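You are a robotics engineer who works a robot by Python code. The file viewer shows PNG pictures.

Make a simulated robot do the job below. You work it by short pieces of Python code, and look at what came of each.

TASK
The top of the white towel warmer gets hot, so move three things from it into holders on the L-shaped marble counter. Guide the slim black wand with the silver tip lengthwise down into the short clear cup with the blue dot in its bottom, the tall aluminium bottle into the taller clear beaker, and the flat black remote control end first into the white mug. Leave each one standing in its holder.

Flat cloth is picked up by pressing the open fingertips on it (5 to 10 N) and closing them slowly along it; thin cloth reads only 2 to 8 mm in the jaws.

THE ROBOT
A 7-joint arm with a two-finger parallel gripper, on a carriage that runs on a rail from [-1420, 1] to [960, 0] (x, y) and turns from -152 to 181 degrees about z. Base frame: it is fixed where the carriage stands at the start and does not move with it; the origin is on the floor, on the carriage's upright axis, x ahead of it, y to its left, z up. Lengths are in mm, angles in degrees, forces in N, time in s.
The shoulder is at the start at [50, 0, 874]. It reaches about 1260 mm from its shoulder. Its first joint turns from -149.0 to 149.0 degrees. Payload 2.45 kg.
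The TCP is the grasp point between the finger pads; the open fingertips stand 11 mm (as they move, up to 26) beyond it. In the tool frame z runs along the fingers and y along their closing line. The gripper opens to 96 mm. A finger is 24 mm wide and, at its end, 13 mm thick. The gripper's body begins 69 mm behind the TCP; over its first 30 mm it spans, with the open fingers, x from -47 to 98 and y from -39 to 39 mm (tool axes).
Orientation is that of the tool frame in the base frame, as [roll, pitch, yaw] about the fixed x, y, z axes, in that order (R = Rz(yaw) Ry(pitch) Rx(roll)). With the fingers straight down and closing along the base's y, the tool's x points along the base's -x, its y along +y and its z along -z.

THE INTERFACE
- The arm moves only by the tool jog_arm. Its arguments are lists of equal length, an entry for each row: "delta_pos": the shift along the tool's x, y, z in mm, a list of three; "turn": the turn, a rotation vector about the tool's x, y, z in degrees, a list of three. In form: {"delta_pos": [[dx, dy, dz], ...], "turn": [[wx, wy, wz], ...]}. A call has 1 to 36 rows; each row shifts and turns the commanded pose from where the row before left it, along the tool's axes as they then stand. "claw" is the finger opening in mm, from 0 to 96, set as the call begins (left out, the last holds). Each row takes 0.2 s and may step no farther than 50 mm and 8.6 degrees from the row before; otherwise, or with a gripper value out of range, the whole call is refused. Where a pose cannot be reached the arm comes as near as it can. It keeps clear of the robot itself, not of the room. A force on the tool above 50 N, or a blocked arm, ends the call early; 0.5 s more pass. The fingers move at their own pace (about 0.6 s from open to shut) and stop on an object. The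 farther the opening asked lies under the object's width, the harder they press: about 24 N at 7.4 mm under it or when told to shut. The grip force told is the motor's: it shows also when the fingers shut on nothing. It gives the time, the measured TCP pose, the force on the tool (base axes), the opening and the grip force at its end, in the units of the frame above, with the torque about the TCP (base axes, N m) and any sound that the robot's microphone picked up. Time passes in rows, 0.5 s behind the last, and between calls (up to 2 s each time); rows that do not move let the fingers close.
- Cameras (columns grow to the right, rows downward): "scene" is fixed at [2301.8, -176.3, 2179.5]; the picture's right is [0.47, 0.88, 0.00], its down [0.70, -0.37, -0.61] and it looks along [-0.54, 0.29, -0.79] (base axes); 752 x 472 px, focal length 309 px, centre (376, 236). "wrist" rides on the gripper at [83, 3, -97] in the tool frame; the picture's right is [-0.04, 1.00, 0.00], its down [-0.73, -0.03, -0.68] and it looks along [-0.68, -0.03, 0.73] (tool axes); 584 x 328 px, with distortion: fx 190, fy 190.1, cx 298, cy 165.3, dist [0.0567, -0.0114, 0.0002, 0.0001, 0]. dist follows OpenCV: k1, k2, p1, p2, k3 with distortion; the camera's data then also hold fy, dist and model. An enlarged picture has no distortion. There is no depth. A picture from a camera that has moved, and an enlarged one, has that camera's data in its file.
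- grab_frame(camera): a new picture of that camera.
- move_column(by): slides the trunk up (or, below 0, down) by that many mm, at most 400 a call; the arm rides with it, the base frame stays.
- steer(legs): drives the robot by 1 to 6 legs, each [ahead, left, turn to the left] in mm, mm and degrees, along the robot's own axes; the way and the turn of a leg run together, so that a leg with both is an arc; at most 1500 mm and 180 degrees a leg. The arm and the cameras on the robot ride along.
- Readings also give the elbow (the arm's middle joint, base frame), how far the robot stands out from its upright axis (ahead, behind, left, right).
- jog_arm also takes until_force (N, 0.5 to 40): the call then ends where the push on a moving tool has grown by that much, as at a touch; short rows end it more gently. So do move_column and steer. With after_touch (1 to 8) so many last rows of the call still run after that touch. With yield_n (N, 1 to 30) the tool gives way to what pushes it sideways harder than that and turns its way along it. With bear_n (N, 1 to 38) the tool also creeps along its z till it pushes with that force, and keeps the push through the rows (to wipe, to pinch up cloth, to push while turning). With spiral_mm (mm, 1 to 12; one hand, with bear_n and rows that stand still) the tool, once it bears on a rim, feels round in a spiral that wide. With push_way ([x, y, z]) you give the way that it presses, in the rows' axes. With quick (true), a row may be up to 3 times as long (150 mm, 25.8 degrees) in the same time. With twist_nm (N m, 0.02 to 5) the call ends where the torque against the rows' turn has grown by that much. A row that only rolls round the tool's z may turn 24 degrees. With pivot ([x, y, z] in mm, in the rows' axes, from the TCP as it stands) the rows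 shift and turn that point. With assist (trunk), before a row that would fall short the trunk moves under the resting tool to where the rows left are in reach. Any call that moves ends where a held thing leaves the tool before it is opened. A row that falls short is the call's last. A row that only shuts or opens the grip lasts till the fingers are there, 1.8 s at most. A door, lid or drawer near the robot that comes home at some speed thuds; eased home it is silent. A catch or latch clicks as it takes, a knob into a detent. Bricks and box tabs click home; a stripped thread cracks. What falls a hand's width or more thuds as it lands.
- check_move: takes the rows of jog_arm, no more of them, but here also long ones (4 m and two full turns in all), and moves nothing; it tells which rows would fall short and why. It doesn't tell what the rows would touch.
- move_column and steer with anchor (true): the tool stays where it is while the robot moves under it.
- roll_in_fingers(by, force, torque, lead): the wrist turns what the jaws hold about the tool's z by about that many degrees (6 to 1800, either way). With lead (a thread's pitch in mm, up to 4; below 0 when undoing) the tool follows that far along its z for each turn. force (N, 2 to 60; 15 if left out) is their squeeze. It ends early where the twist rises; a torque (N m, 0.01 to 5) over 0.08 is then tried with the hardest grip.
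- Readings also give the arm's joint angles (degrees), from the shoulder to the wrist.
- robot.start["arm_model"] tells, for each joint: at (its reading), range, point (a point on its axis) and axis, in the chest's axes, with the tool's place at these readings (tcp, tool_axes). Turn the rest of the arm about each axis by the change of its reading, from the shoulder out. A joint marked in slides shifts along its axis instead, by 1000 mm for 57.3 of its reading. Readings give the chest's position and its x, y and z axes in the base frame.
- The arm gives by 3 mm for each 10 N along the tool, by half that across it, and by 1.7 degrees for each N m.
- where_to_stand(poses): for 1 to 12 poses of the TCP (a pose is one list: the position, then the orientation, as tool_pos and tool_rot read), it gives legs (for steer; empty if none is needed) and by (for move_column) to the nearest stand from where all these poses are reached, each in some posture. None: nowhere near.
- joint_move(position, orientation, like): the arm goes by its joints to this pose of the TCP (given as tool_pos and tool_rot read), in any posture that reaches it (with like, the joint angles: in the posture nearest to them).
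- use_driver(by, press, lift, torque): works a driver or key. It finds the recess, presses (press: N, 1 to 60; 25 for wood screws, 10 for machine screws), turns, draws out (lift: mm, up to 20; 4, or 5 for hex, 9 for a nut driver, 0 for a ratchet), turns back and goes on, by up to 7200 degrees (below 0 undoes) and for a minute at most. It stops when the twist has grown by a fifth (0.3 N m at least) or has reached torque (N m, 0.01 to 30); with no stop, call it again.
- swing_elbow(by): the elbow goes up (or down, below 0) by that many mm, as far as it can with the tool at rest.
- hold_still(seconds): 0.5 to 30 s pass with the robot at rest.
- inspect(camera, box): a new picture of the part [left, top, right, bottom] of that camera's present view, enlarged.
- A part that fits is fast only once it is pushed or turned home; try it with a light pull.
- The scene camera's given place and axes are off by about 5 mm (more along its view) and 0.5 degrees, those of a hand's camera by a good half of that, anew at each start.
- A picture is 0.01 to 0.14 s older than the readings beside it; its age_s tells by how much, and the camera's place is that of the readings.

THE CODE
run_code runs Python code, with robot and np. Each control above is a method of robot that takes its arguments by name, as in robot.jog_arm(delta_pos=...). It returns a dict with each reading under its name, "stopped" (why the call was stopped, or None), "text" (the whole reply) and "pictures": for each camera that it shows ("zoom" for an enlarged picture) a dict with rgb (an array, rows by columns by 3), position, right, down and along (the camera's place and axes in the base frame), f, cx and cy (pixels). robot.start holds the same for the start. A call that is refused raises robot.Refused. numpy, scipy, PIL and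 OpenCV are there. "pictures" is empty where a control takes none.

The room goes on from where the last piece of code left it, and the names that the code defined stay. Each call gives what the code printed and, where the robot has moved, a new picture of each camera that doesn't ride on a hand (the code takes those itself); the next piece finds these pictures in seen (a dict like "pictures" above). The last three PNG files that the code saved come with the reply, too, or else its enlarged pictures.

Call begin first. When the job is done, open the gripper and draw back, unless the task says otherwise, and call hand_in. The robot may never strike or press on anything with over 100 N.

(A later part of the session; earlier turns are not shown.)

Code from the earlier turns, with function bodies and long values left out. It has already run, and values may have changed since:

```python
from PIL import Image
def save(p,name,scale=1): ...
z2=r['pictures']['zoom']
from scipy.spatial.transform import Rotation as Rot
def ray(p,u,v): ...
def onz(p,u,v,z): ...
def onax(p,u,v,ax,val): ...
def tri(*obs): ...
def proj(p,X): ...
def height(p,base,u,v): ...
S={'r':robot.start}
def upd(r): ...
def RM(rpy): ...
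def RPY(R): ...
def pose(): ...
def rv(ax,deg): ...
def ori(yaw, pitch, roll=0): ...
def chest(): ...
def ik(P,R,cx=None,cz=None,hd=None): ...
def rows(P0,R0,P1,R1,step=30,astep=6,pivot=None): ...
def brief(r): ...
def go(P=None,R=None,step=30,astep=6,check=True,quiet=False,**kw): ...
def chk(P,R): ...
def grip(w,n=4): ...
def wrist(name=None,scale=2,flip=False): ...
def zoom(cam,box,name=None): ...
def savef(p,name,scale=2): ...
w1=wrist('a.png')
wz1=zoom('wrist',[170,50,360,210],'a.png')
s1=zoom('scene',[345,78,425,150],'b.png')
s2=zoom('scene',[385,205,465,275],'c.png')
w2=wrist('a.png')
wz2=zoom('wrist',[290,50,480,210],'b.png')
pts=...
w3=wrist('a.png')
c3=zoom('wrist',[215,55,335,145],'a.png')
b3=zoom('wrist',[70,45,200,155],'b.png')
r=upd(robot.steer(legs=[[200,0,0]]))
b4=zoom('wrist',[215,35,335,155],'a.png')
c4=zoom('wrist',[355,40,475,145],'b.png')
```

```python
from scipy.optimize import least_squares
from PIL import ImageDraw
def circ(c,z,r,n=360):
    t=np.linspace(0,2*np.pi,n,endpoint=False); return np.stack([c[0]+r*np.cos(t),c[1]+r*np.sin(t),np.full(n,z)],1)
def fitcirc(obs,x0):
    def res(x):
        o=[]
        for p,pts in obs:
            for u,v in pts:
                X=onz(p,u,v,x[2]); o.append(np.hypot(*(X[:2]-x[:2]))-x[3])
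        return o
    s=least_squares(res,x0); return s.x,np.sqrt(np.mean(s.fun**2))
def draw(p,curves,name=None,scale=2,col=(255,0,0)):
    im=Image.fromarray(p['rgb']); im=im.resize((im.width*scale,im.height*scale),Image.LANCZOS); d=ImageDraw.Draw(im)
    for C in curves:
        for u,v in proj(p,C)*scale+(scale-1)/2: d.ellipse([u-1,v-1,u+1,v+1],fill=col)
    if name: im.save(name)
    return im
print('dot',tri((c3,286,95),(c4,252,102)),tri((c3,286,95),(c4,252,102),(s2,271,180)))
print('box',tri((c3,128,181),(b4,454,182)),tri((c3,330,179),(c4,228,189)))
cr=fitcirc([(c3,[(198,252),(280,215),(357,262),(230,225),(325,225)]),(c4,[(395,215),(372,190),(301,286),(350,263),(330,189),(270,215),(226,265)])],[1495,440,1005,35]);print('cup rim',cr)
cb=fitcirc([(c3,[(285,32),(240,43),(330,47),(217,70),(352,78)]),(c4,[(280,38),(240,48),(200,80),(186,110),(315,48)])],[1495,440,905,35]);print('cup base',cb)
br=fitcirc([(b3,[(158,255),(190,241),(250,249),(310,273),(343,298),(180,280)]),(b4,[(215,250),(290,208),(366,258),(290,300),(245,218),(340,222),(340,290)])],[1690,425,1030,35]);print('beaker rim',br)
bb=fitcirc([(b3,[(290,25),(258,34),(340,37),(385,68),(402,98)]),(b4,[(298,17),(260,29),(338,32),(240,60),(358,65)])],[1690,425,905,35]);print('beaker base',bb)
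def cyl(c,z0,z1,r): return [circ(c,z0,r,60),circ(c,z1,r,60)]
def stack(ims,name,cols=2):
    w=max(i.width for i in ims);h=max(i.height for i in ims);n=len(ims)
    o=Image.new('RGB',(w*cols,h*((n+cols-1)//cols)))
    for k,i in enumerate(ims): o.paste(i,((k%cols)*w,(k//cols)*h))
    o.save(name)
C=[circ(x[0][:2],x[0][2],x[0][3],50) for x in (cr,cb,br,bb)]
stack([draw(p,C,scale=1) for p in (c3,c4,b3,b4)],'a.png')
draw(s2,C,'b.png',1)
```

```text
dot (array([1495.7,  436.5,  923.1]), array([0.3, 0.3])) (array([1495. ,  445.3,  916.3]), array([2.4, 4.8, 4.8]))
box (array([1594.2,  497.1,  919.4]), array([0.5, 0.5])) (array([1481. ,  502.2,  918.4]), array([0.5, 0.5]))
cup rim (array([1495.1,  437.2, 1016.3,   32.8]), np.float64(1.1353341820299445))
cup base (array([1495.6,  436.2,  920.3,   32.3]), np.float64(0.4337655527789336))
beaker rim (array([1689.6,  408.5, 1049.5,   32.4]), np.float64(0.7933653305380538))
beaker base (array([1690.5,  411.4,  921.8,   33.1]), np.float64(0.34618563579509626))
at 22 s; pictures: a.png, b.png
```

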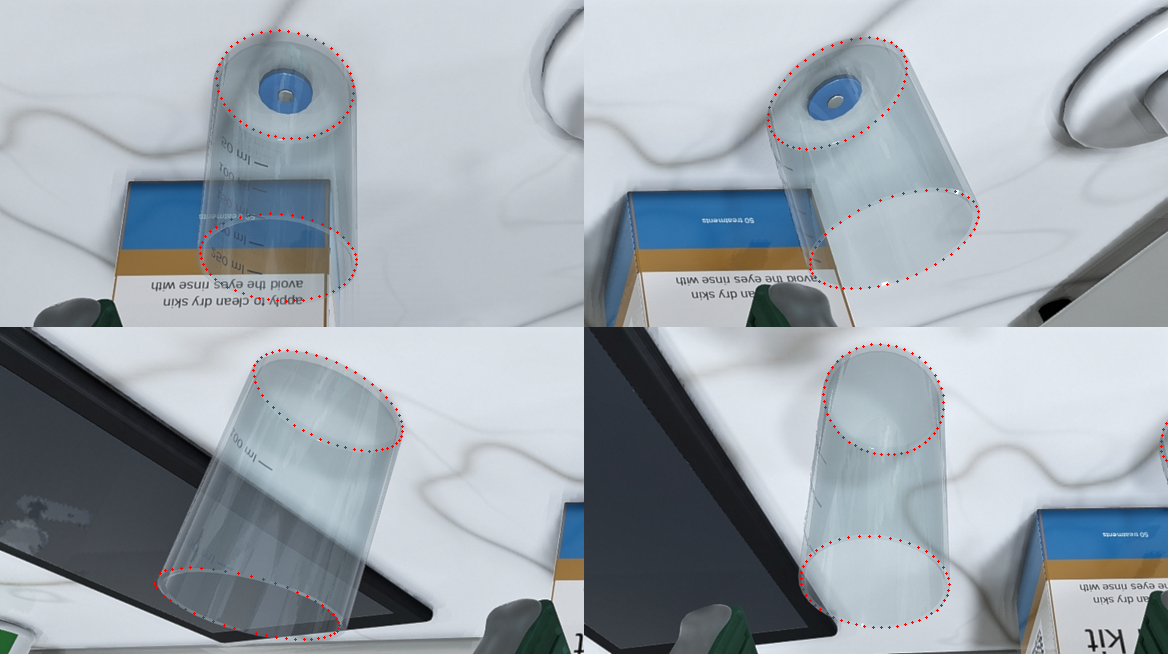

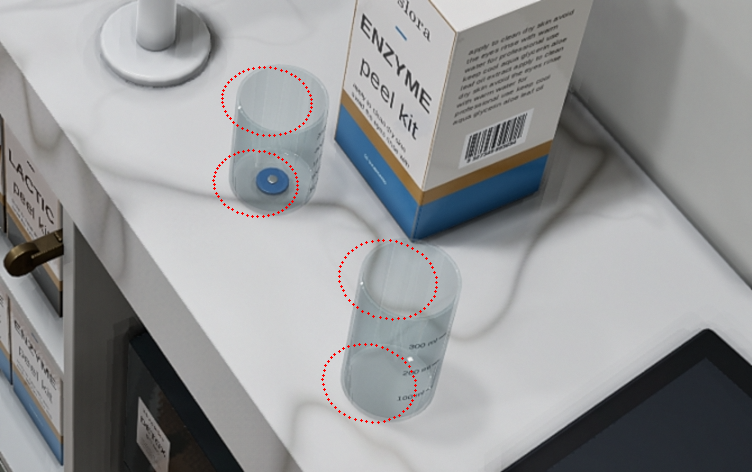

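```python
go([1660,200,1250],ori(70,65))
go([1720,60,1230],ori(0,60))
r=upd(robot.steer(legs=[[240,0,0]])); brief(r)
go([2000,20,1150],ori(0,60))
w5=wrist('a.png')
print(proj(w5,[[2143,-75,920],[2143,-75,1015]]))
```

```text
t 23.4 pos [1662.7, 201.0, 1250.7] rot [-180.0, 25.2, -110.0] F [-0.7, -0.2, 0.0] T [-0.01, 0.01, 0.03] open 96.2 ff 0.1 j [-7.1, 105.9, 13.2, 13.2, 22.2, -93.4, -58.9] chest [704.5, 0.1, 1197.9] stop None
    ["joints allow a turn about the tool's z of: [230.0, -110.0]"]
t 26.4 pos [1718.5, 59.4, 1231.5] rot [179.9, 29.8, -179.9] F [-0.4, 0.3, -0.1] T [-0.02, -0.02, 0.01] open 96.2 ff 0.0 j [-3.7, 104.5, 12.3, 12.3, -1.9, -74.7, 3.9] chest [704.4, 0.1, 1197.9] stop None
    ["joints allow a turn about the tool's z of: [160.0, -170.0]"]
t 28.4 pos [1958.2, 56.0, 1230.1] rot [-180.0, 29.8, 180.0] F [-1.5, -0.9, -0.8] T [-0.02, 0.0, 0.01] open 96.2 ff 0.0 j [-3.7, 104.5, 12.3, 12.3, -2.0, -74.7, 3.9] chest [943.9, -1.0, 1195.7] stop None
t 29.8 pos [1999.8, 21.1, 1151.4] rot [179.9, 29.9, 180.0] F [-0.2, 0.1, 0.0] T [0.03, -0.01, 0.0] open 96.2 ff 0.1 j [-1.2, 99.0, 12.9, 12.9, -0.7, -69.1, 1.5] chest [944.2, -0.9, 1195.7] stop None
    ["joints allow a turn about the tool's z of: [170.0, -170.0]"]
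[[242.   61.4]
 [238.6 109.7]]
at 30 s; pictures: scene, a.png
```

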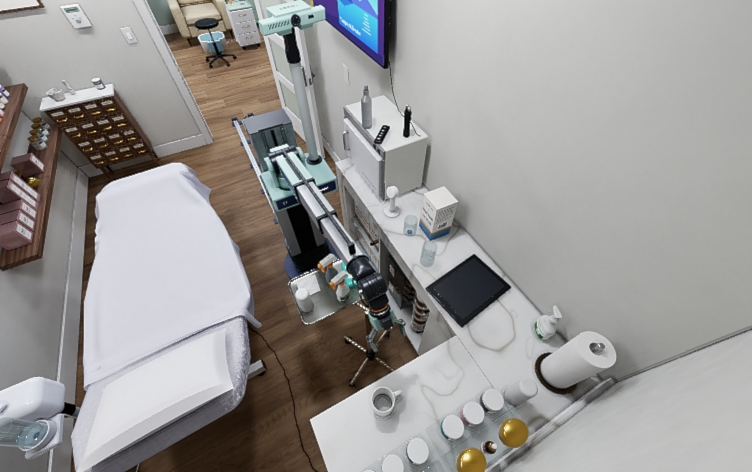

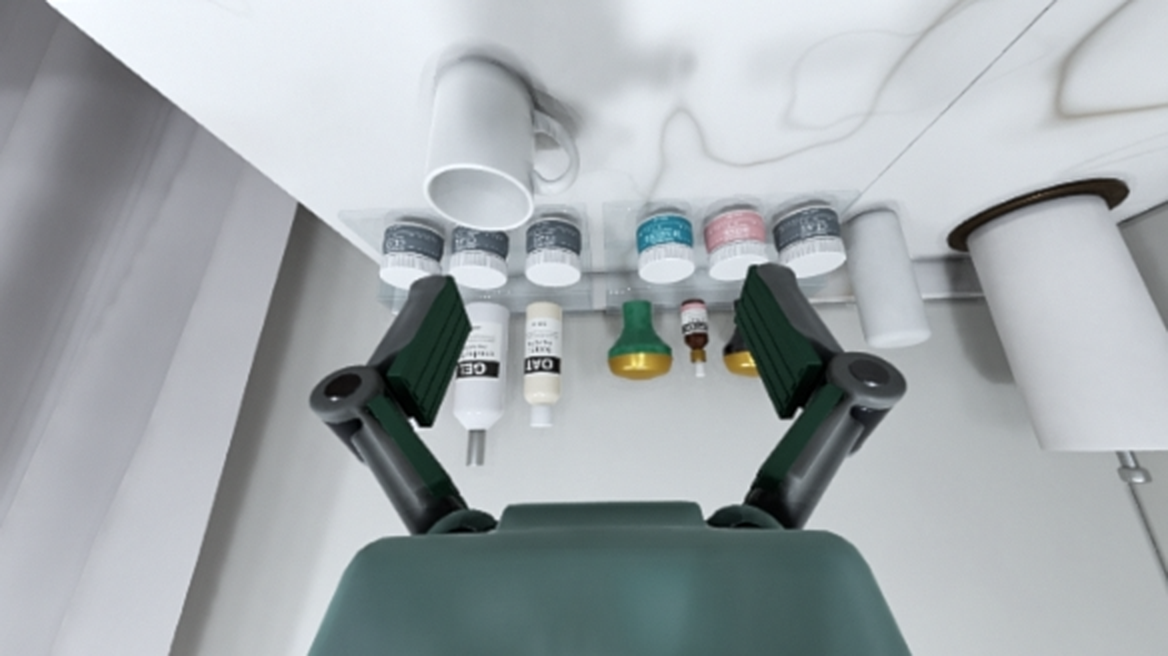

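```python
m5=zoom('wrist',[185,15,305,125],'a.png')
go([2060,-150,1130],ori(0,65))
w6=wrist()
q=proj(w6,[[2135,-75,965]])[0]
m6=zoom('wrist',[q[0]-70,max(0,q[1]-65),q[0]+70,q[1]+65],'b.png')
s3=zoom('scene',[345,372,425,432],'c.png')
```

```text
t 31.8 pos [2063.2, -148.0, 1129.8] rot [179.6, 25.2, 180.0] F [0.3, -0.5, 0.2] T [0.01, -0.01, -0.01] open 96.2 ff 0.1 j [8.8, 97.5, 15.4, 15.4, 4.1, -72.6, -9.1] chest [944.3, -0.9, 1195.7] stop None
    ["joints allow a turn about the tool's z of: [180.0, -160.0]"]
at 32 s; pictures: scene, a.png, b.png, c.png
```

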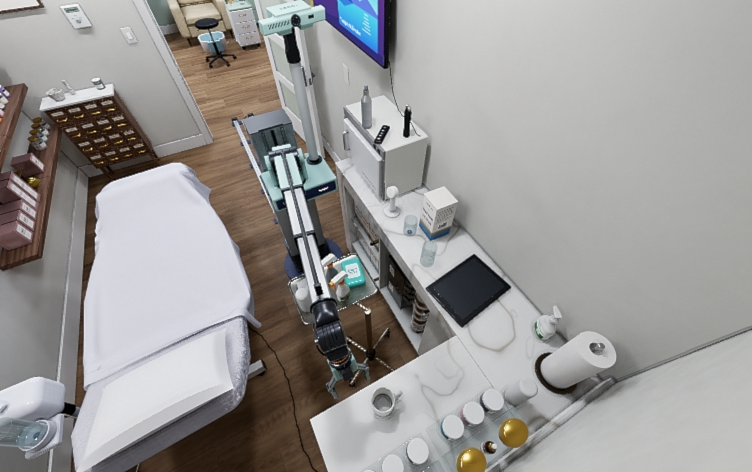

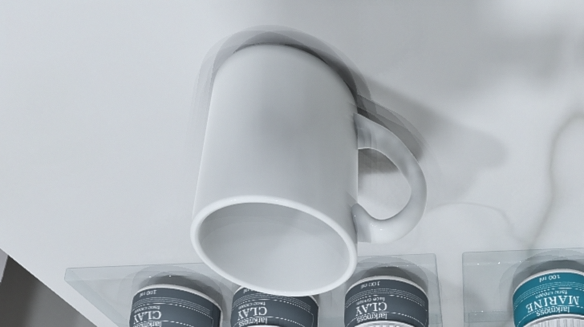

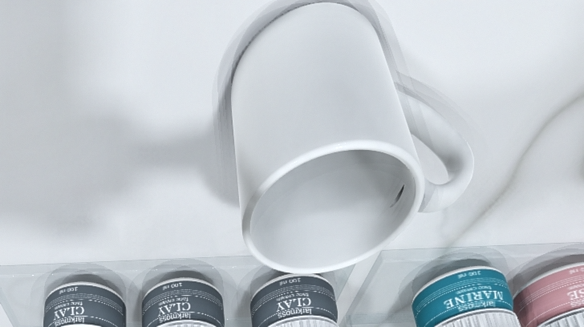

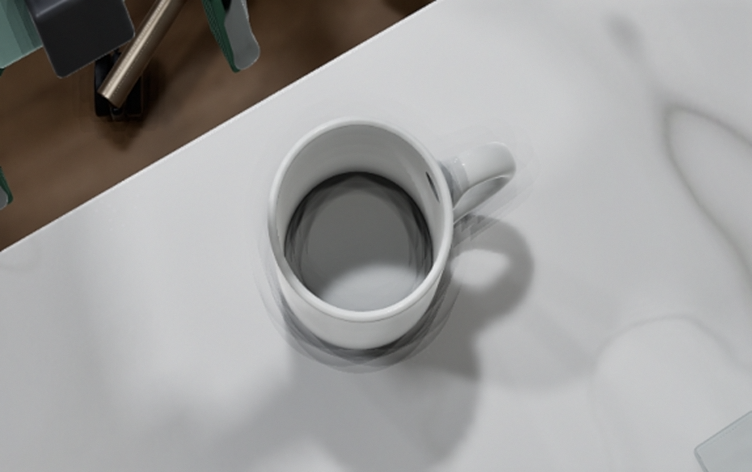

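```python
mr=fitcirc([(m5,[(191,232),(205,207),(255,196),(320,212),(357,258),(345,282),(300,295),(235,281)]),(m6,[(243,228),(270,180),(310,153),(360,139),(405,151),(425,187),(395,235),(350,265),(300,275),(258,260)])],[2140,-75,1015,42]);print('mug rim',mr)
print('dark mark',tri((m6,398,195),(s3,432,185)))
X=[onz(s3,u,v,mr[0][2]) for u,v in [(269,215),(453,215),(358,118),(360,322)]];print(X,np.mean(X,0))
# scene camera correction from wrist-triangulated points
W=[];U=[]
for k,(a,b,c) in pts.items():
    W.append(tri((wz1,*a),(wz2,*b))[0]);U.append((s1,*c))
W+= [np.array([1495.7,436.5,923.1]),np.array([1594.2,497.1,919.4]),np.array([1481,502.2,918.4]),np.array([1689.6,409.5,1049]),np.array([1495.1,437.2,1016.3]),mr[0][:3],np.array([1476.6,500.1,1150.3]),np.array([1590.8,498.8,1148.6])]
U+= [(s2,271,180),(s2,415,241),(s2,334,142),(s2,411,279),(s2,283,100),(s3,360.5,220),(z2,352,95),(z2,403,155)]
def fix(p,x):
    q=dict(p);Rr=Rot.from_rotvec(np.radians(x[3:])).as_matrix()
    q['position']=np.array(p['position'])+x[:3]
    for k in('right','down','along'): q[k]=Rr@np.array(p[k])
    return q
def res(x):
    o=[]
    for X,(p,u,v) in zip(W,U):
        oo,d=ray(fix(p,x),u,v); t=X-oo; o+=list((t-d*(t@d))/1.5)
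    return o+list(x[:3]/5)+list(x[3:]/0.5)
s=least_squares(res,np.zeros(6));SX=s.x;print(np.round(SX*100)/100*10);print(s.fun[:-6].reshape(-1,3)*1.5)
def sz(box,name=None): return fix(zoom('scene',box,name),SX)
s1f=fix(s1,SX)
```

```text
mug rim (array([2127.7,  -66.3, 1010.1,   39.5]), np.float64(0.8931906763674086))
dark mark (array([2135.2,  -25.6,  990.7]), array([1.9, 1.9]))
[array([2114.3,  -94.2, 1010.1]), array([2151.6,  -24.1, 1010.1]), array([2098.7,  -41.8, 1010.1]), array([2168.2,  -79. , 1010.1])] [2133.2  -59.8 1010.1]
[-21.8  35.3 -55.1  -5.2   3.2   0.8]
[[ 0.5  0.2 -0.6]
 [ 0.6  0.1 -0.7]
 [ 0.   0.7  0.4]
 [ 1.1  1.7 -0.1]
 [-0.2  0.1  0.3]
 [-0.7 -0.5  0.6]
 [ 1.4  1.8 -0.1]
 [ 0.3 -2.7 -1.6]
 [-0.5  1.5  1.1]
 [-1.4 -1.5  0. ]
 [ 0.4  0.6  0. ]
 [ 1.2  1.7 -0. ]
 [-3.9 -2.6  1.4]
 [ 1.  -0.9 -1.2]]
at 32 s; pictures: none, as the robot has not moved
```

```python
go([1800,0,1300],ori(0,50))
r=upd(robot.steer(legs=[[-445,0,0]])); brief(r)
go([1300,150,1450],ori(60,30))
for P,R in [([1189,575,1390],ori(90,20,180)),([1495,437,1043],ori(90,20,180)),([1189,420,1450],ori(90,20,180))]: print(ik(P,R))
```

```text
t 34.8 pos [1796.6, -0.1, 1299.7] rot [-179.7, 39.8, 180.0] F [0.2, 0.3, -0.3] T [0.0, -0.01, 0.01] open 96.2 ff 0.1 j [0.0, 112.0, 7.4, 7.4, -0.4, -72.2, 0.2] chest [944.2, -0.8, 1195.7] stop None
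    ["joints allow a turn about the tool's z of: [170.0, -170.0]"]
t 37.8 pos [1351.2, 12.0, 1298.7] rot [-179.6, 39.8, -179.2] F [0.3, -0.1, -0.3] T [-0.01, -0.02, 0.02] open 96.2 ff 0.0 j [0.0, 112.0, 7.4, 7.4, -0.3, -72.2, 0.2] chest [497.3, -0.2, 1196.9] stop None
t 40.6 pos [1298.0, 148.8, 1450.0] rot [179.9, 60.1, -120.3] F [0.1, 0.4, 0.5] T [0.01, 0.03, 0.0] open 96.2 ff 0.0 j [2.1, 118.8, 8.3, 8.3, 49.9, -82.7, -50.6] chest [497.0, -0.0, 1196.9] stop None
    ["joints allow a turn about the tool's z of: [220.0, -120.0]"]
{'W': array([1189. ,  371.4, 1464.1]), 'j1': np.float64(-29.1), 'el': np.float64(19.8), 'L': 788, 'w1': array([ 59.4, -71. , 120.5]), 'w2': array([-120.6,   71. ,  -59.5])}
{'W': array([1495. ,  233.4, 1117.1]), 'j1': np.float64(-12.9), 'el': np.float64(-4.7), 'L': 979, 'w1': array([ 70.5, -75.5,  90.3]), 'w2': array([-109.5,   75.5,  -89.7])}
{'W': array([1189. ,  216.4, 1524.1]), 'j1': np.float64(-17.7), 'el': np.float64(25.8), 'L': 752, 'w1': array([ 63.8, -83.1, 120.7]), 'w2': array([-116.2,   83.1,  -59.3])}
at 41 s; pictures: scene
```

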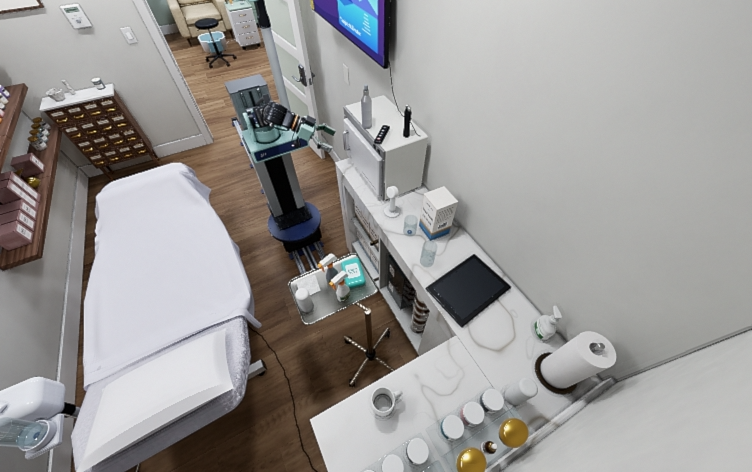

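```python
go([1270,200,1450],ori(80,22,90),astep=8)
go([1220,260,1450],ori(90,20,180),astep=8)
go([1189,400,1420],ori(90,20,180))
w7=wrist('a.png')
```

```text
t 43.5 pos [1270.2, 200.5, 1449.9] rot [112.0, 0.1, 170.2] F [-0.9, 0.3, -0.6] T [-0.01, 0.0, -0.02] open 96.2 ff 0.0 j [0.7, 115.9, 8.8, 8.8, 66.1, -91.0, 27.6] chest [497.0, -0.1, 1196.9] stop None
    ["joints allow a turn about the tool's z of: [140.0, -200.0]"]
t 46.3 pos [1221.7, 260.3, 1450.2] rot [-179.5, -69.8, 89.6] F [0.1, -0.7, -0.2] T [-0.02, -0.01, -0.01] open 96.2 ff 0.2 j [-3.9, 115.9, 8.4, 8.4, 69.7, -94.7, 116.1] chest [497.0, -0.1, 1196.9] stop None
    ["joints allow a turn about the tool's z of: [50.0, -280.0]"]
t 48.0 pos [1188.9, 401.0, 1421.6] rot [179.7, -70.2, 90.3] F [0.2, -0.1, -0.5] T [0.02, -0.01, -0.01] open 96.2 ff 0.0 j [-16.0, 113.9, 7.9, 7.9, 64.9, -83.6, 118.2] chest [497.0, -0.0, 1196.9] stop None
    ["joints allow a turn about the tool's z of: [50.0, -290.0]"]
at 48 s; pictures: scene, a.png
```

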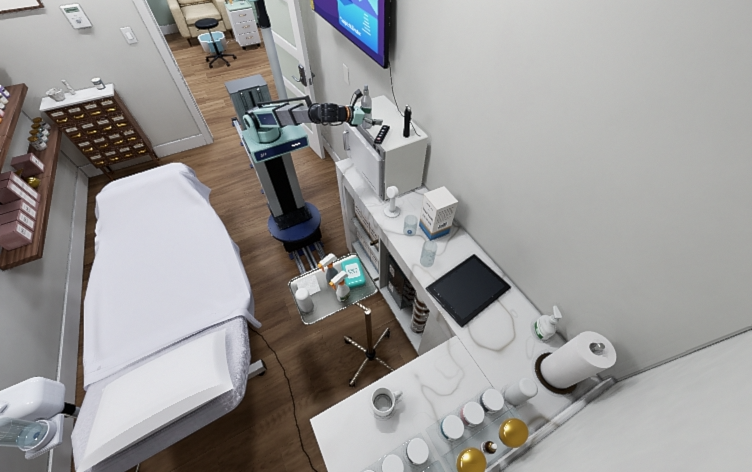

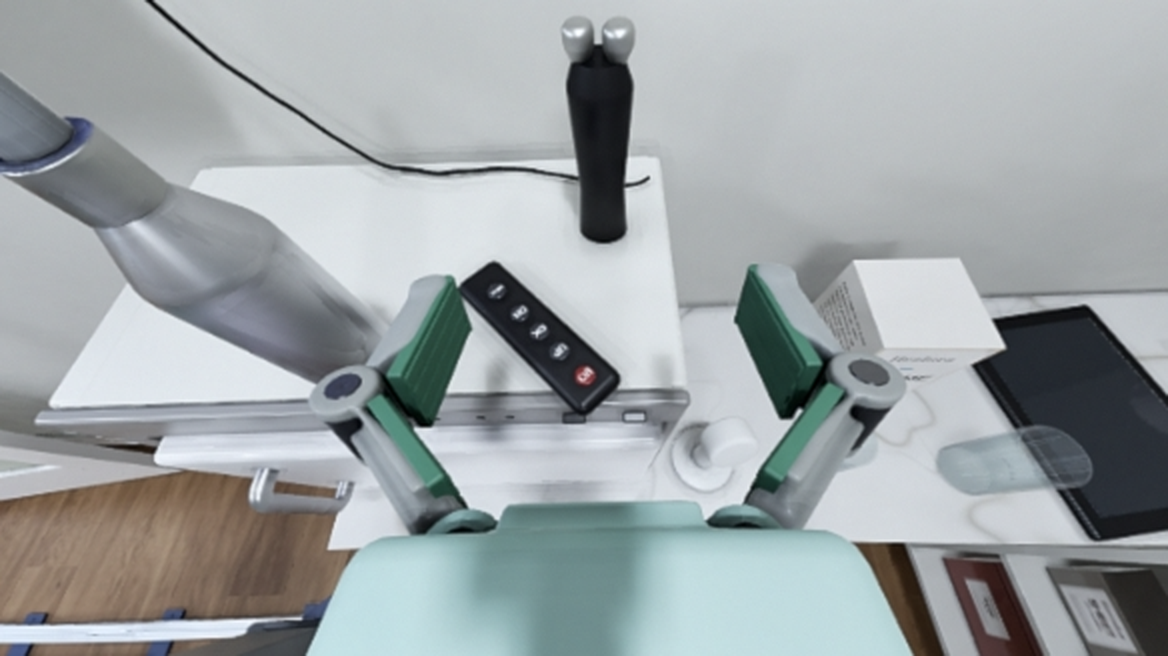

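```python
wa7=zoom('wrist',[240,0,360,130],'a.png')
re7=zoom('wrist',[215,120,335,215],'b.png')
print(proj(wa7,[[1200.6,573.6,1413.8],[1178.2,575.8,1414.4]]),proj(re7,[[1174.1,428.3,1288.],[1105.8,501,1285.7]]))
```

```text
[[307.4  52.6]
 [254.9  50.7]] [[341.9 235.5]
 [191.8  88.5]]
at 48 s; pictures: a.png, b.png
```

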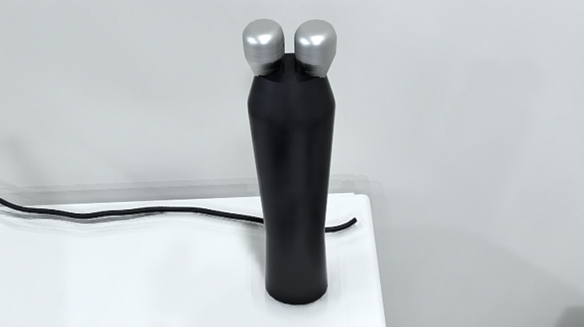

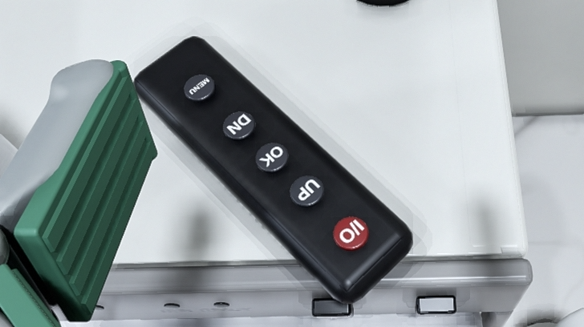

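```python
def fixw(p,x):
    q=dict(p);M=np.stack([p['right'],p['down'],p['along']],1).astype(float)
    q['position']=np.array(p['position'])+M@x[:3]
    M2=M@Rot.from_rotvec(np.radians(x[3:])).as_matrix()
    q['right'],q['down'],q['along']=M2.T
    return q
OB={'ballnear':[(wz1,241,239),(wz2,173,256),(wa7,315.5,44),(s1,536,201)],
'ballfar':[(wz1,260,239),(wz2,193,256),(wa7,263.5,43),(s1,522,184)],
'red':[(wz1,213,85.5),(wz2,220,81),(re7,350.5,232.5),(s1,334,398.5)],
'menu':[(wz1,307,109.5),(wz2,274,115),(re7,199,86),(s1,374,326)],
'ok':[(wz1,262,97.5),(wz2,250,100),(re7,271.5,156),(s1,354,362)],
'led':[(wz1,347,19),(wz2,377,11),(s1,246,373)],
'led2':[(wz1,277,22),(wz2,302,15),(re7,222,304),(s1,279,411)],
'dot':[(c3,286,95),(c4,252,102),(s2,271,180)],
'boxb1':[(c3,128,181),(b4,454,182),(c4,44,192),(s2,415,241)],
'boxb2':[(c3,330,179),(c4,228,189),(s2,334,142)],
'boxt1':[(w1,189/2-.25,90/2-.25),(w2,377/2-.25,99/2-.25),(z2,352,95)],
'boxt2':[(w1,77/2-.25,90/2-.25),(w2,263/2-.25,99/2-.25),(w7,1005/2-.25,348/2-.25),(z2,403,155)],
'boxt3':[(w1,280/2-.25,148/2-.25),(w2,426/2-.25,164/2-.25),(w7,854/2-.25,260/2-.25),(z2,431,64)],
'boxt4':[(w1,191/2-.25,148/2-.25),(w2,336/2-.25,164/2-.25),(w7,960/2-.25,258/2-.25),(z2,487,124)],
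'btop':[(wz1,395,305),(s1,251,47)],
'mark':[(m6,398,195),(s3,432,185)],
}
def isscene(p): return p['position'][2]>2000
def cal(p,x): return fix(p,x[6:12]) if isscene(p) else fixw(p,x[:6])
def resb(x):
    o=[]
    for k,ob in OB.items():
        X,e=tri(*[(cal(p,x),u,v) for p,u,v in ob])
        for p,u,v in ob:
            oo,d=ray(cal(p,x),u,v);t=X-oo;o+=list((t-d*(t@d))/1.0)
    return o+list(x[:3]/2.5)+list(x[3:6]/0.3)+list(x[6:9]/5)+list(x[9:]/0.5)
s=least_squares(resb,np.zeros(12));CX=s.x;print(np.round(CX,2).tolist())
for k,ob in OB.items(): print(k,*tri(*[(cal(p,CX),u,v) for p,u,v in ob]))
```

```text
[-2.47, 0.35, 0.4, -0.13, 0.11, 0.03, -0.65, -0.36, -3.98, -0.42, 0.3, -0.04]
ballnear [1202.1  574.3 1415.3] [0.2 0.4 0.2 0.4]
ballfar [1179.8  576.5 1415.8] [0.1 0.4 0.3 0.7]
red [1175.9  428.3 1289.3] [0.4 0.3 0.3 0.2]
menu [1107.7  499.9 1287.7] [0.4 0.5 0.3 0.2]
ok [1142.8  462.9 1288.8] [1.  0.7 0.2 0.3]
led [1060.1  412.9 1247. ] [0.1 0.2 0.1]
led2 [1116.4  412.4 1247.4] [0.3 0.7 0.3 0.4]
dot [1497.6  435.8  925.1] [0.7 0.8 0.9]
boxb1 [1595.9  500.2  918.9] [0.7 1.1 0.7 1.7]
boxb2 [1483.2  502.3  919.1] [1.3 0.2 1.4]
boxt1 [1481.2  504.5 1148.4] [0.8 0.7 0.3]
boxt2 [1592.2  500.1 1149.9] [0.7 0.4 0.7 0.6]
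boxt3 [1484.2  616.9 1150.9] [0.4 0.4 0.  0.7]
boxt4 [1598.7  613.6 1150.7] [0.4 1.  0.5 0.3]
btop [1027.8  442.7 1479.8] [0.2 0.2]
mark [2129.4  -34.   998.4] [0.1 0.1]
at 48 s; pictures: none, as the robot has not moved
```

```python
def K(p): return cal(p,CX)
P,R=pose()
for a,b in [((343,384),(868,372)),((452,277),(751,267)),((429,427),(786,418))]:
    o1,d1=ray(K(w7),a[0]/2-.25,a[1]/2-.25);o2,d2=ray(K(w7),b[0]/2-.25,b[1]/2-.25)
    o=R.T@(o1-P);d1=R.T@d1;d2=R.T@d2
    for x in (12,): print(o,o+d1*(x-o[0])/d1[0],o+d2*(x-o[0])/d2[0])
cr=fitcirc([(K(c3),[(198,252),(280,215),(357,262),(230,225),(325,225)]),(K(c4),[(395,215),(372,190),(301,286),(350,263),(330,189),(270,215),(226,265)]),(K(s2),[(237,100),(329,100),(283,64)])],[1495,440,1005,35]);print('cup rim',cr)
br=fitcirc([(K(b3),[(158,255),(190,241),(250,249),(310,273),(343,298),(180,280)]),(K(b4),[(215,250),(290,208),(366,258),(290,300),(245,218),(340,222),(340,290)]),(K(s2),[(360,278),(462,280),(411,239),(411,320)])],[1690,425,1030,35]);print('beaker rim',br)
bb=fitcirc([(K(b3),[(290,25),(258,34),(340,37),(385,68),(402,98)]),(K(b4),[(298,17),(260,29),(338,32),(240,60),(358,65)]),(K(s2),[(341,385),(390,422),(425,406),(355,410)])],[1690,425,905,35]);print('beaker base',bb)
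mr=fitcirc([(K(m5),[(191,232),(205,207),(255,196),(320,212),(357,258),(345,282),(300,295),(235,281)]),(K(m6),[(243,228),(270,180),(310,153),(360,139),(405,151),(425,187),(395,235),(350,265),(300,275),(258,260)]),(K(s3),[(269,215),(453,215),(358,118),(360,322)])],[2140,-75,1015,42]);print('mug rim',mr)
wb=fitcirc([(K(wa7),[(266,288),(278,301),(297,305),(316,301),(328,288)]),(K(s1),[(492,372),(500,386),(517,392),(532,388),(538,378)]),(K(wz1),[(231,119),(248,114),(266,119)]),(K(wz2),[(160,129),(177,124),(195,129)])],[1191,575,1268,20]);print('wand base',wb)
bt=fitcirc([(K(s1),[(225,315),(237,329),(258,335),(280,329),(291,315)]),(K(wz1),[(359,56),(372,48),(390,45),(407,48),(417,54)]),(K(wz2),[(363,64),(385,47),(415,39),(437,42)])],[1027,442,1268,25]);print('bottle base',bt)
# wand profile
for v,(u0,u1) in [(97,(247,336)),(150,(254,332)),(228,(265,325)),(285,(266,328))]:
    a=onax(K(wa7),u0,v,1,575.4);b=onax(K(wa7),u1,v,1,575.4);print(a,b,b[0]-a[0])
print('top',onax(K(wz1),241,246,1,574.3))
for v,(u0,u1) in [(100,(360,419)),(218,(362,422)),(252,(379,408)),(280,(379,409)),(305,(385,405))]:
    a=onax(K(wz1),u0,v,1,442);b=onax(K(wz1),u1,v,1,442);print('bottle',a,b,b[0]-a[0])
```

```text
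[ 81.1   2.1 -97.1] [ 12.  -60.5 -38.6] [ 12.   60.6 -39.1]
[ 81.1   2.1 -97.1] [ 12.  -47.    4.5] [12.  47.7  4.3]
[ 81.1   2.1 -97.1] [ 12.  -36.2 -51.2] [ 12.   38.5 -51. ]
cup rim (array([1496.7,  437.9, 1017.2,   33.1]), np.float64(1.1715980890171682))
beaker rim (array([1692.6,  410.9, 1049.1,   32.9]), np.float64(0.9441780467180114))
beaker base (array([1692. ,  411.5,  922.7,   32.9]), np.float64(0.7065650116130372))
mug rim (array([2128.1,  -68.4, 1011. ,   39.5]), np.float64(0.7803497133236981))
wand base (array([1191. ,  576.2, 1269.5,   20.1]), np.float64(1.3395829513038247))
bottle base (array([1027.1,  441.3, 1268.5,   25.5]), np.float64(0.9778629808720712))
[1170.7  575.4 1394.4] [1211.9  575.4 1392.6] 41.19992050169435
[1171.5  575.4 1368.2] [1211.2  575.4 1366.4] 39.750974218821284
[1173.3  575.4 1318.3] [1209.3  575.4 1316.6] 35.9094371204701
[1170.4  575.4 1269.4] [1212.9  575.4 1267.3] 42.526920775146436
top [1202.4  574.3 1423.6]
bottle [1052.2  442.  1302. ] [1001.2  442.  1304.1] -51.00584615531602
bottle [1053.6  442.  1404.8] [1002.2  442.  1406.4] -51.334564195076155
bottle [1039.9  442.  1434.4] [1015.2  442.  1435.1] -24.735086916382215
bottle [1040.7  442.  1458.3] [1015.1  442.  1459. ] -25.52600742165464
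bottle [1036.2  442.  1479.6] [1019.2  442.  1480.1] -16.979177075868392
at 48 s; pictures: none, as the robot has not moved
```

```python
def fine(P,R,n=2,tol=0.7,**kw):
    for i in range(n):
        P0,R0=pose()
        ang=np.degrees(np.linalg.norm(Rot.from_matrix(R0.T@R).as_rotvec()))
        if np.linalg.norm(P0-np.array(P))<tol and ang<0.35: break
        go(P,R,quiet=True,**kw)
    brief(S['r'])
RW=ori(90,10,180)
go([1191,500,1389],RW,step=20)
fine([1191,500,1389],RW)
w8=K(wrist())
draw(w8,[circ([1191,575.5],1393,20.5,30),circ([1191,575.5],1269,21,30)],'a.png')
s=K(zoom('scene',[345,78,425,150],'b.png'))
```

```text
t 49.7 pos [1190.6, 497.7, 1388.9] rot [-179.9, -79.8, 89.9] F [-0.5, -0.8, 0.2] T [-0.03, -0.01, 0.0] open 96.2 ff 0.1 j [-22.9, 108.1, 8.1, 8.1, 72.0, -71.1, 113.3] chest [497.0, -0.2, 1196.9] stop None
    ["joints allow a turn about the tool's z of: [60.0, -280.0]"]
t 51.4 pos [1191.6, 500.8, 1387.7] rot [178.7, -80.3, 91.2] F [1.2, 0.5, 0.1] T [0.03, -0.02, -0.04] open 96.2 ff 0.1 j [-23.1, 108.0, 8.1, 8.1, 72.5, -70.8, 112.9] chest [497.0, -0.1, 1196.9] stop None
    ["joints allow a turn about the tool's z of: [60.0, -280.0]"]
at 51 s; pictures: scene, a.png, b.png
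```

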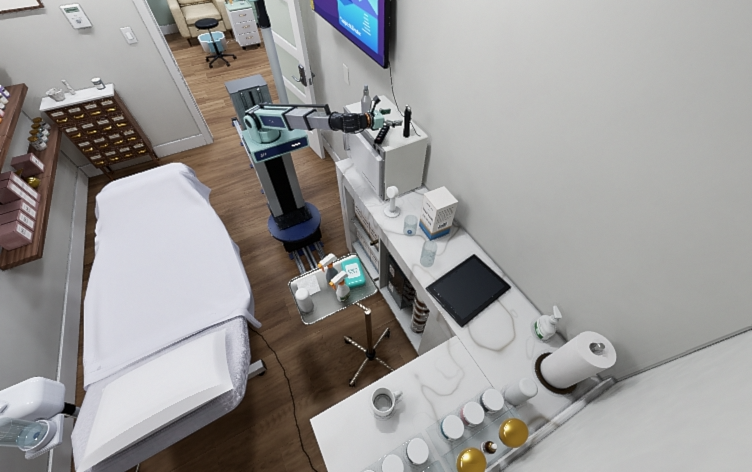

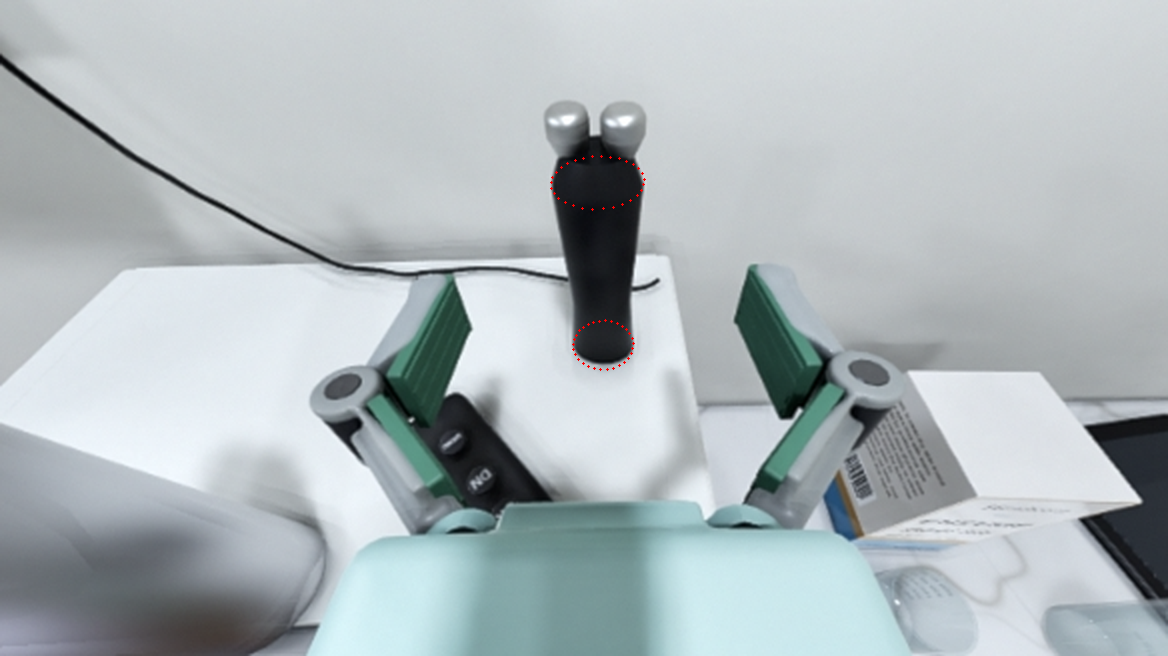

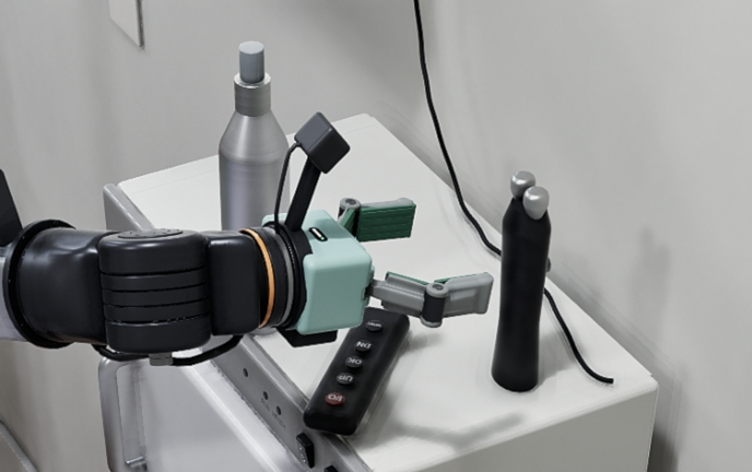

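```python
go([1191,575.5,1388],RW,step=12)
fine([1191,575.5,1388],RW,n=1,tol=1.2)
grip(56)
w9=K(wrist('a.png'))
s=K(zoom('scene',[365,88,435,150],'b.png'))
```

```text
t 53.4 pos [1189.0, 575.7, 1388.8] rot [-178.5, -80.0, 88.4] F [0.1, -0.1, 0.3] T [-0.01, 0.01, -0.04] open 96.2 ff 0.1 j [-28.5, 107.3, 8.9, 8.9, 70.2, -65.8, 114.5] chest [496.9, -0.1, 1196.9] stop None
    ["joints allow a turn about the tool's z of: [50.0, -280.0]"]
t 54.0 pos [1189.8, 574.7, 1387.4] rot [-178.5, -80.1, 88.4] F [0.2, -0.5, 0.4] T [-0.02, 0.01, 0.01] open 96.2 ff 0.0 j [-28.4, 107.2, 9.0, 9.0, 70.4, -65.9, 114.3] chest [497.0, -0.1, 1196.9] stop None
    ["joints allow a turn about the tool's z of: [50.0, -280.0]"]
t 55.4 pos [1189.9, 574.6, 1387.4] rot [-178.6, -80.1, 89.1] F [0.6, -0.6, -1.1] T [-0.01, -0.01, 0.0] open 56.0 ff 0.1 j [-28.3, 107.2, 9.0, 9.0, 70.6, -66.4, 114.1] chest [497.0, -0.1, 1196.9] stop None
    ['mean force: [-0.23, 0.06, -0.34]', "joints allow a turn about the tool's z of: [50.0, -280.0]"]
at 55 s; pictures: scene, a.png, b.png
```

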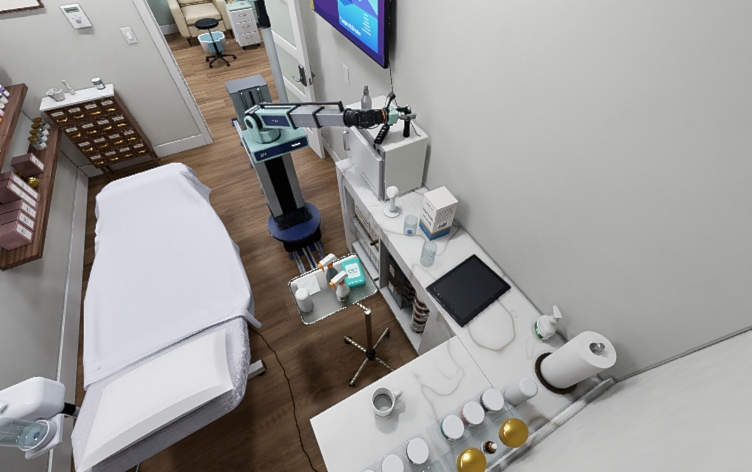

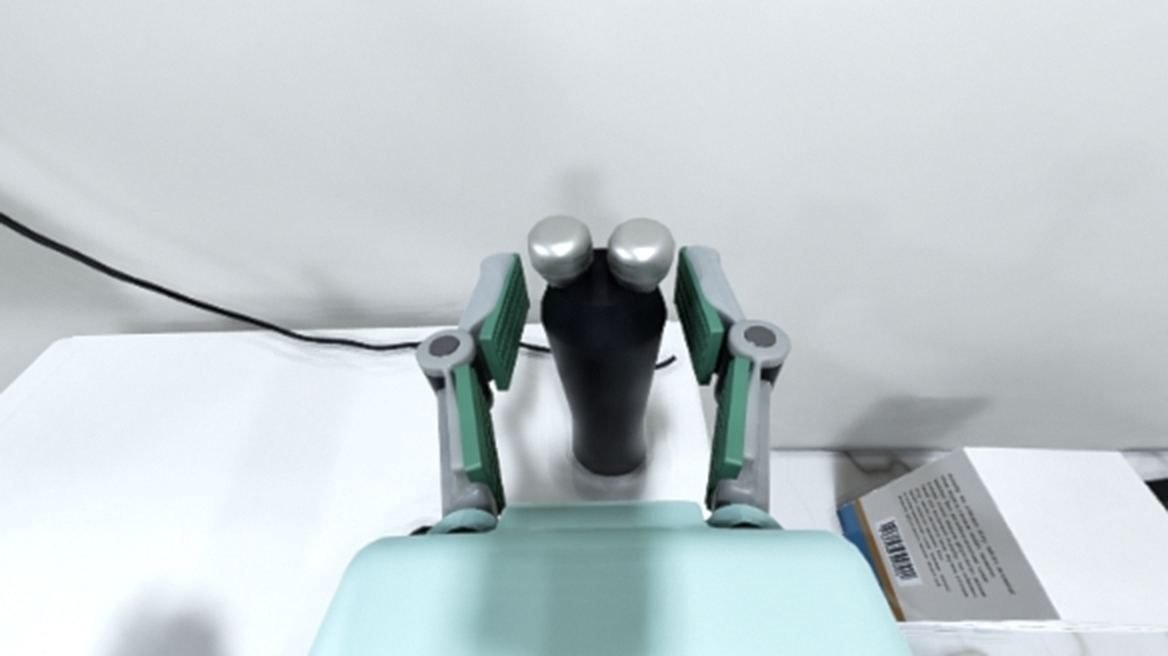

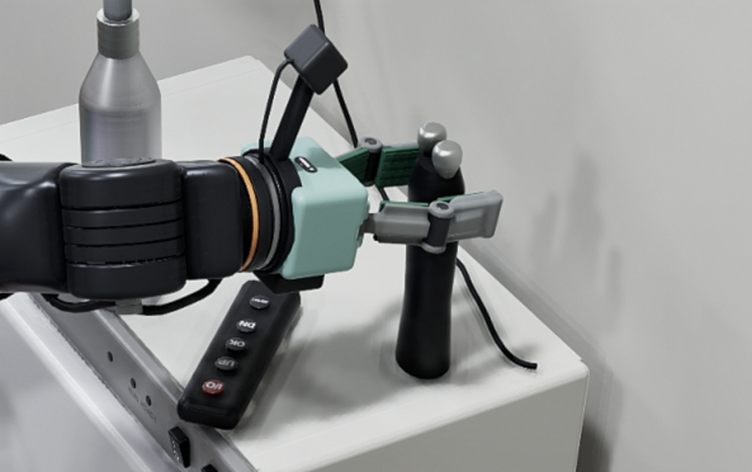

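```python
grip(46,3)
r=grip(28,5)
PG,RG=pose()
wandbase_t=RG.T@(np.array([1191,575.5,1269])-PG); wandup_t=RG.T@np.array([0,0,1.])
go(PG+[0,0,15],RG,step=5)
go(PG+[0,0,60],RG,step=15)
r=upd(robot.hold_still(seconds=1));brief(r)
w10=K(wrist('a.png'))
s=K(zoom('scene',[365,78,445,150]))
P,R=pose();B=P+R@wandbase_t
draw(s,[circ(B,B[2],20,30),circ(B,B[2]+124,20.5,30)],'b.png',1)
```

```text
t 56.4 pos [1189.9, 574.6, 1387.4] rot [-178.6, -80.1, 89.1] F [-0.5, 0.2, 0.2] T [-0.03, 0.03, 0.0] open 45.9 ff 0.1 j [-28.3, 107.2, 9.0, 9.0, 70.6, -66.4, 114.1] chest [497.0, -0.1, 1196.9] stop None
    ['mean force: [-0.04, 0.18, -0.06]', "joints allow a turn about the tool's z of: [50.0, -280.0]"]
t 58.0 pos [1190.0, 574.5, 1387.5] rot [-178.5, -80.2, 89.1] F [-0.3, -1.7, 0.6] T [0.02, 0.01, -0.03] open 40.1 ff 24.4 j [-28.3, 107.2, 9.0, 9.0, 70.6, -66.4, 114.1] chest [497.0, -0.1, 1196.9] stop None
    ['mean force: [0.05, -0.08, 0.29]', "joints allow a turn about the tool's z of: [50.0, -280.0]"]
t 59.2 pos [1192.1, 573.8, 1400.9] rot [-178.5, -80.2, 89.1] F [-0.8, 0.4, -1.5] T [-0.03, 0.01, 0.01] open 40.1 ff 24.1 j [-28.2, 108.2, 9.1, 9.1, 70.3, -66.8, 115.0] chest [497.1, -0.0, 1196.9] stop None
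    ["joints allow a turn about the tool's z of: [50.0, -280.0]"]
t 60.6 pos [1189.7, 575.9, 1448.1] rot [-178.7, -80.0, 89.1] F [0.0, 0.0, -1.5] T [0.0, 0.0, -0.01] open 40.1 ff 23.7 j [-28.3, 111.4, 9.6, 9.6, 68.9, -67.8, 118.4] chest [497.1, -0.0, 1196.9] stop None
    ["joints allow a turn about the tool's z of: [50.0, -290.0]"]
t 61.6 pos [1190.0, 575.7, 1448.3] rot [-178.5, -80.2, 88.9] F [0.3, 0.2, -1.7] T [-0.01, -0.04, 0.0] open 40.1 ff 23.3 j [-28.3, 111.4, 9.6, 9.6, 68.9, -67.8, 118.4] chest [497.1, -0.0, 1196.9] stop None
    ['mean force: [0.12, 0.32, -1.52]']
at 62 s; pictures: scene, a.png, b.png
```

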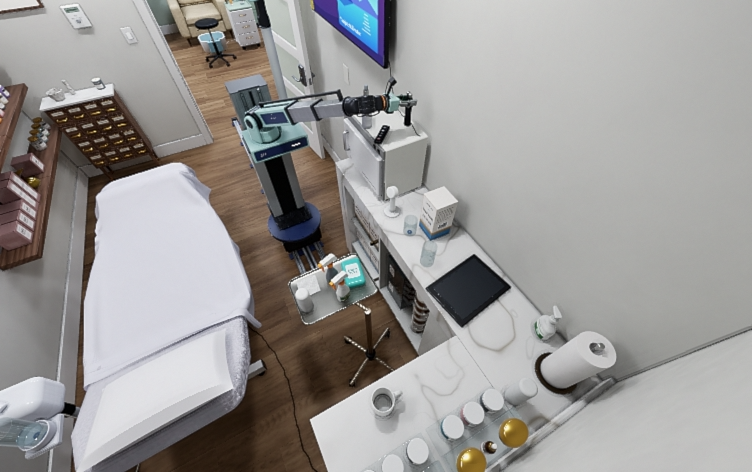

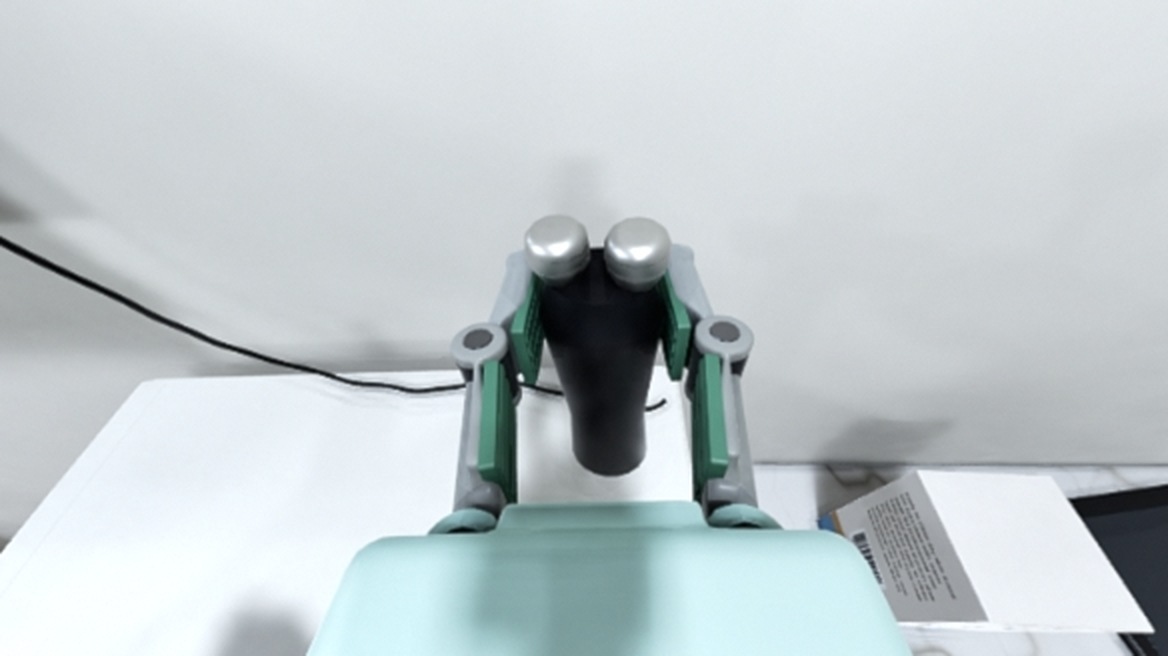

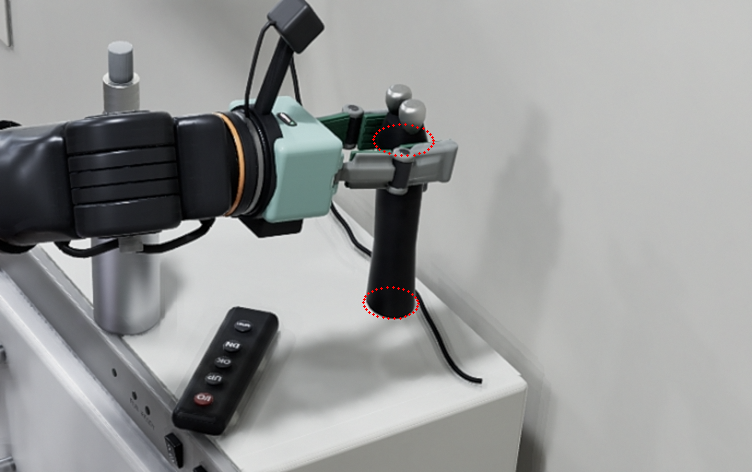

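```python
CUP=np.array([1497,437.,924])
off=RG@wandbase_t;print(off)
def over(c,zb): return np.array([c[0],c[1],zb])-off
go([1330,470,1450],RG,step=25)
go(over(CUP,1300),RG,step=25)
go(over(CUP,1040),RG,step=22)
fine(over(CUP,1040),RG,tol=1.2)
w11=K(wrist())
P,R=pose();B=P+R@wandbase_t
C=[circ(B,B[2],20,30),circ(CUP,1017,33,40),circ(B,1017,20,20)]
draw(w11,C,'a.png')
s=K(zoom('scene',[372,175,452,250]))
draw(s,C,'b.png',1)
```

```text
[   1.     1.  -118.5]
t 63.7 pos [1329.6, 469.9, 1453.2] rot [-178.5, -80.2, 89.0] F [0.5, 0.0, -0.7] T [-0.01, 0.02, 0.01] open 40.1 ff 23.8 j [-17.1, 109.5, 11.9, 11.9, 74.5, -77.3, 113.0] chest [497.1, 0.1, 1196.9] stop None
    ["joints allow a turn about the tool's z of: [60.0, -280.0]"]
t 65.6 pos [1496.1, 434.8, 1418.3] rot [-178.5, -80.2, 89.0] F [0.2, -0.2, -1.8] T [0.05, 0.02, 0.02] open 40.1 ff 24.1 j [-12.2, 104.9, 15.8, 15.8, 77.1, -80.7, 107.3] chest [497.2, -0.0, 1196.9] stop None
    ["joints allow a turn about the tool's z of: [60.0, -280.0]"]
t 68.7 pos [1498.6, 438.3, 1158.4] rot [-178.7, -80.1, 89.1] F [-0.3, -0.1, -1.5] T [0.01, 0.02, 0.02] open 40.1 ff 24.1 j [-12.3, 90.0, 14.9, 14.9, 79.9, -77.6, 92.5] chest [497.1, -0.0, 1196.9] stop None
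    ["joints allow a turn about the tool's z of: [80.0, -260.0]"]
t 69.8 pos [1495.0, 436.3, 1158.8] rot [-179.9, -80.4, 90.8] F [0.3, -0.2, -2.2] T [0.02, -0.04, -0.01] open 40.1 ff 23.5 j [-12.2, 89.9, 14.8, 14.8, 80.3, -78.0, 92.0] chest [497.2, -0.0, 1196.9] stop None
    ["joints allow a turn about the tool's z of: [80.0, -260.0]"]
at 70 s; pictures: scene, a.png, b.png
```

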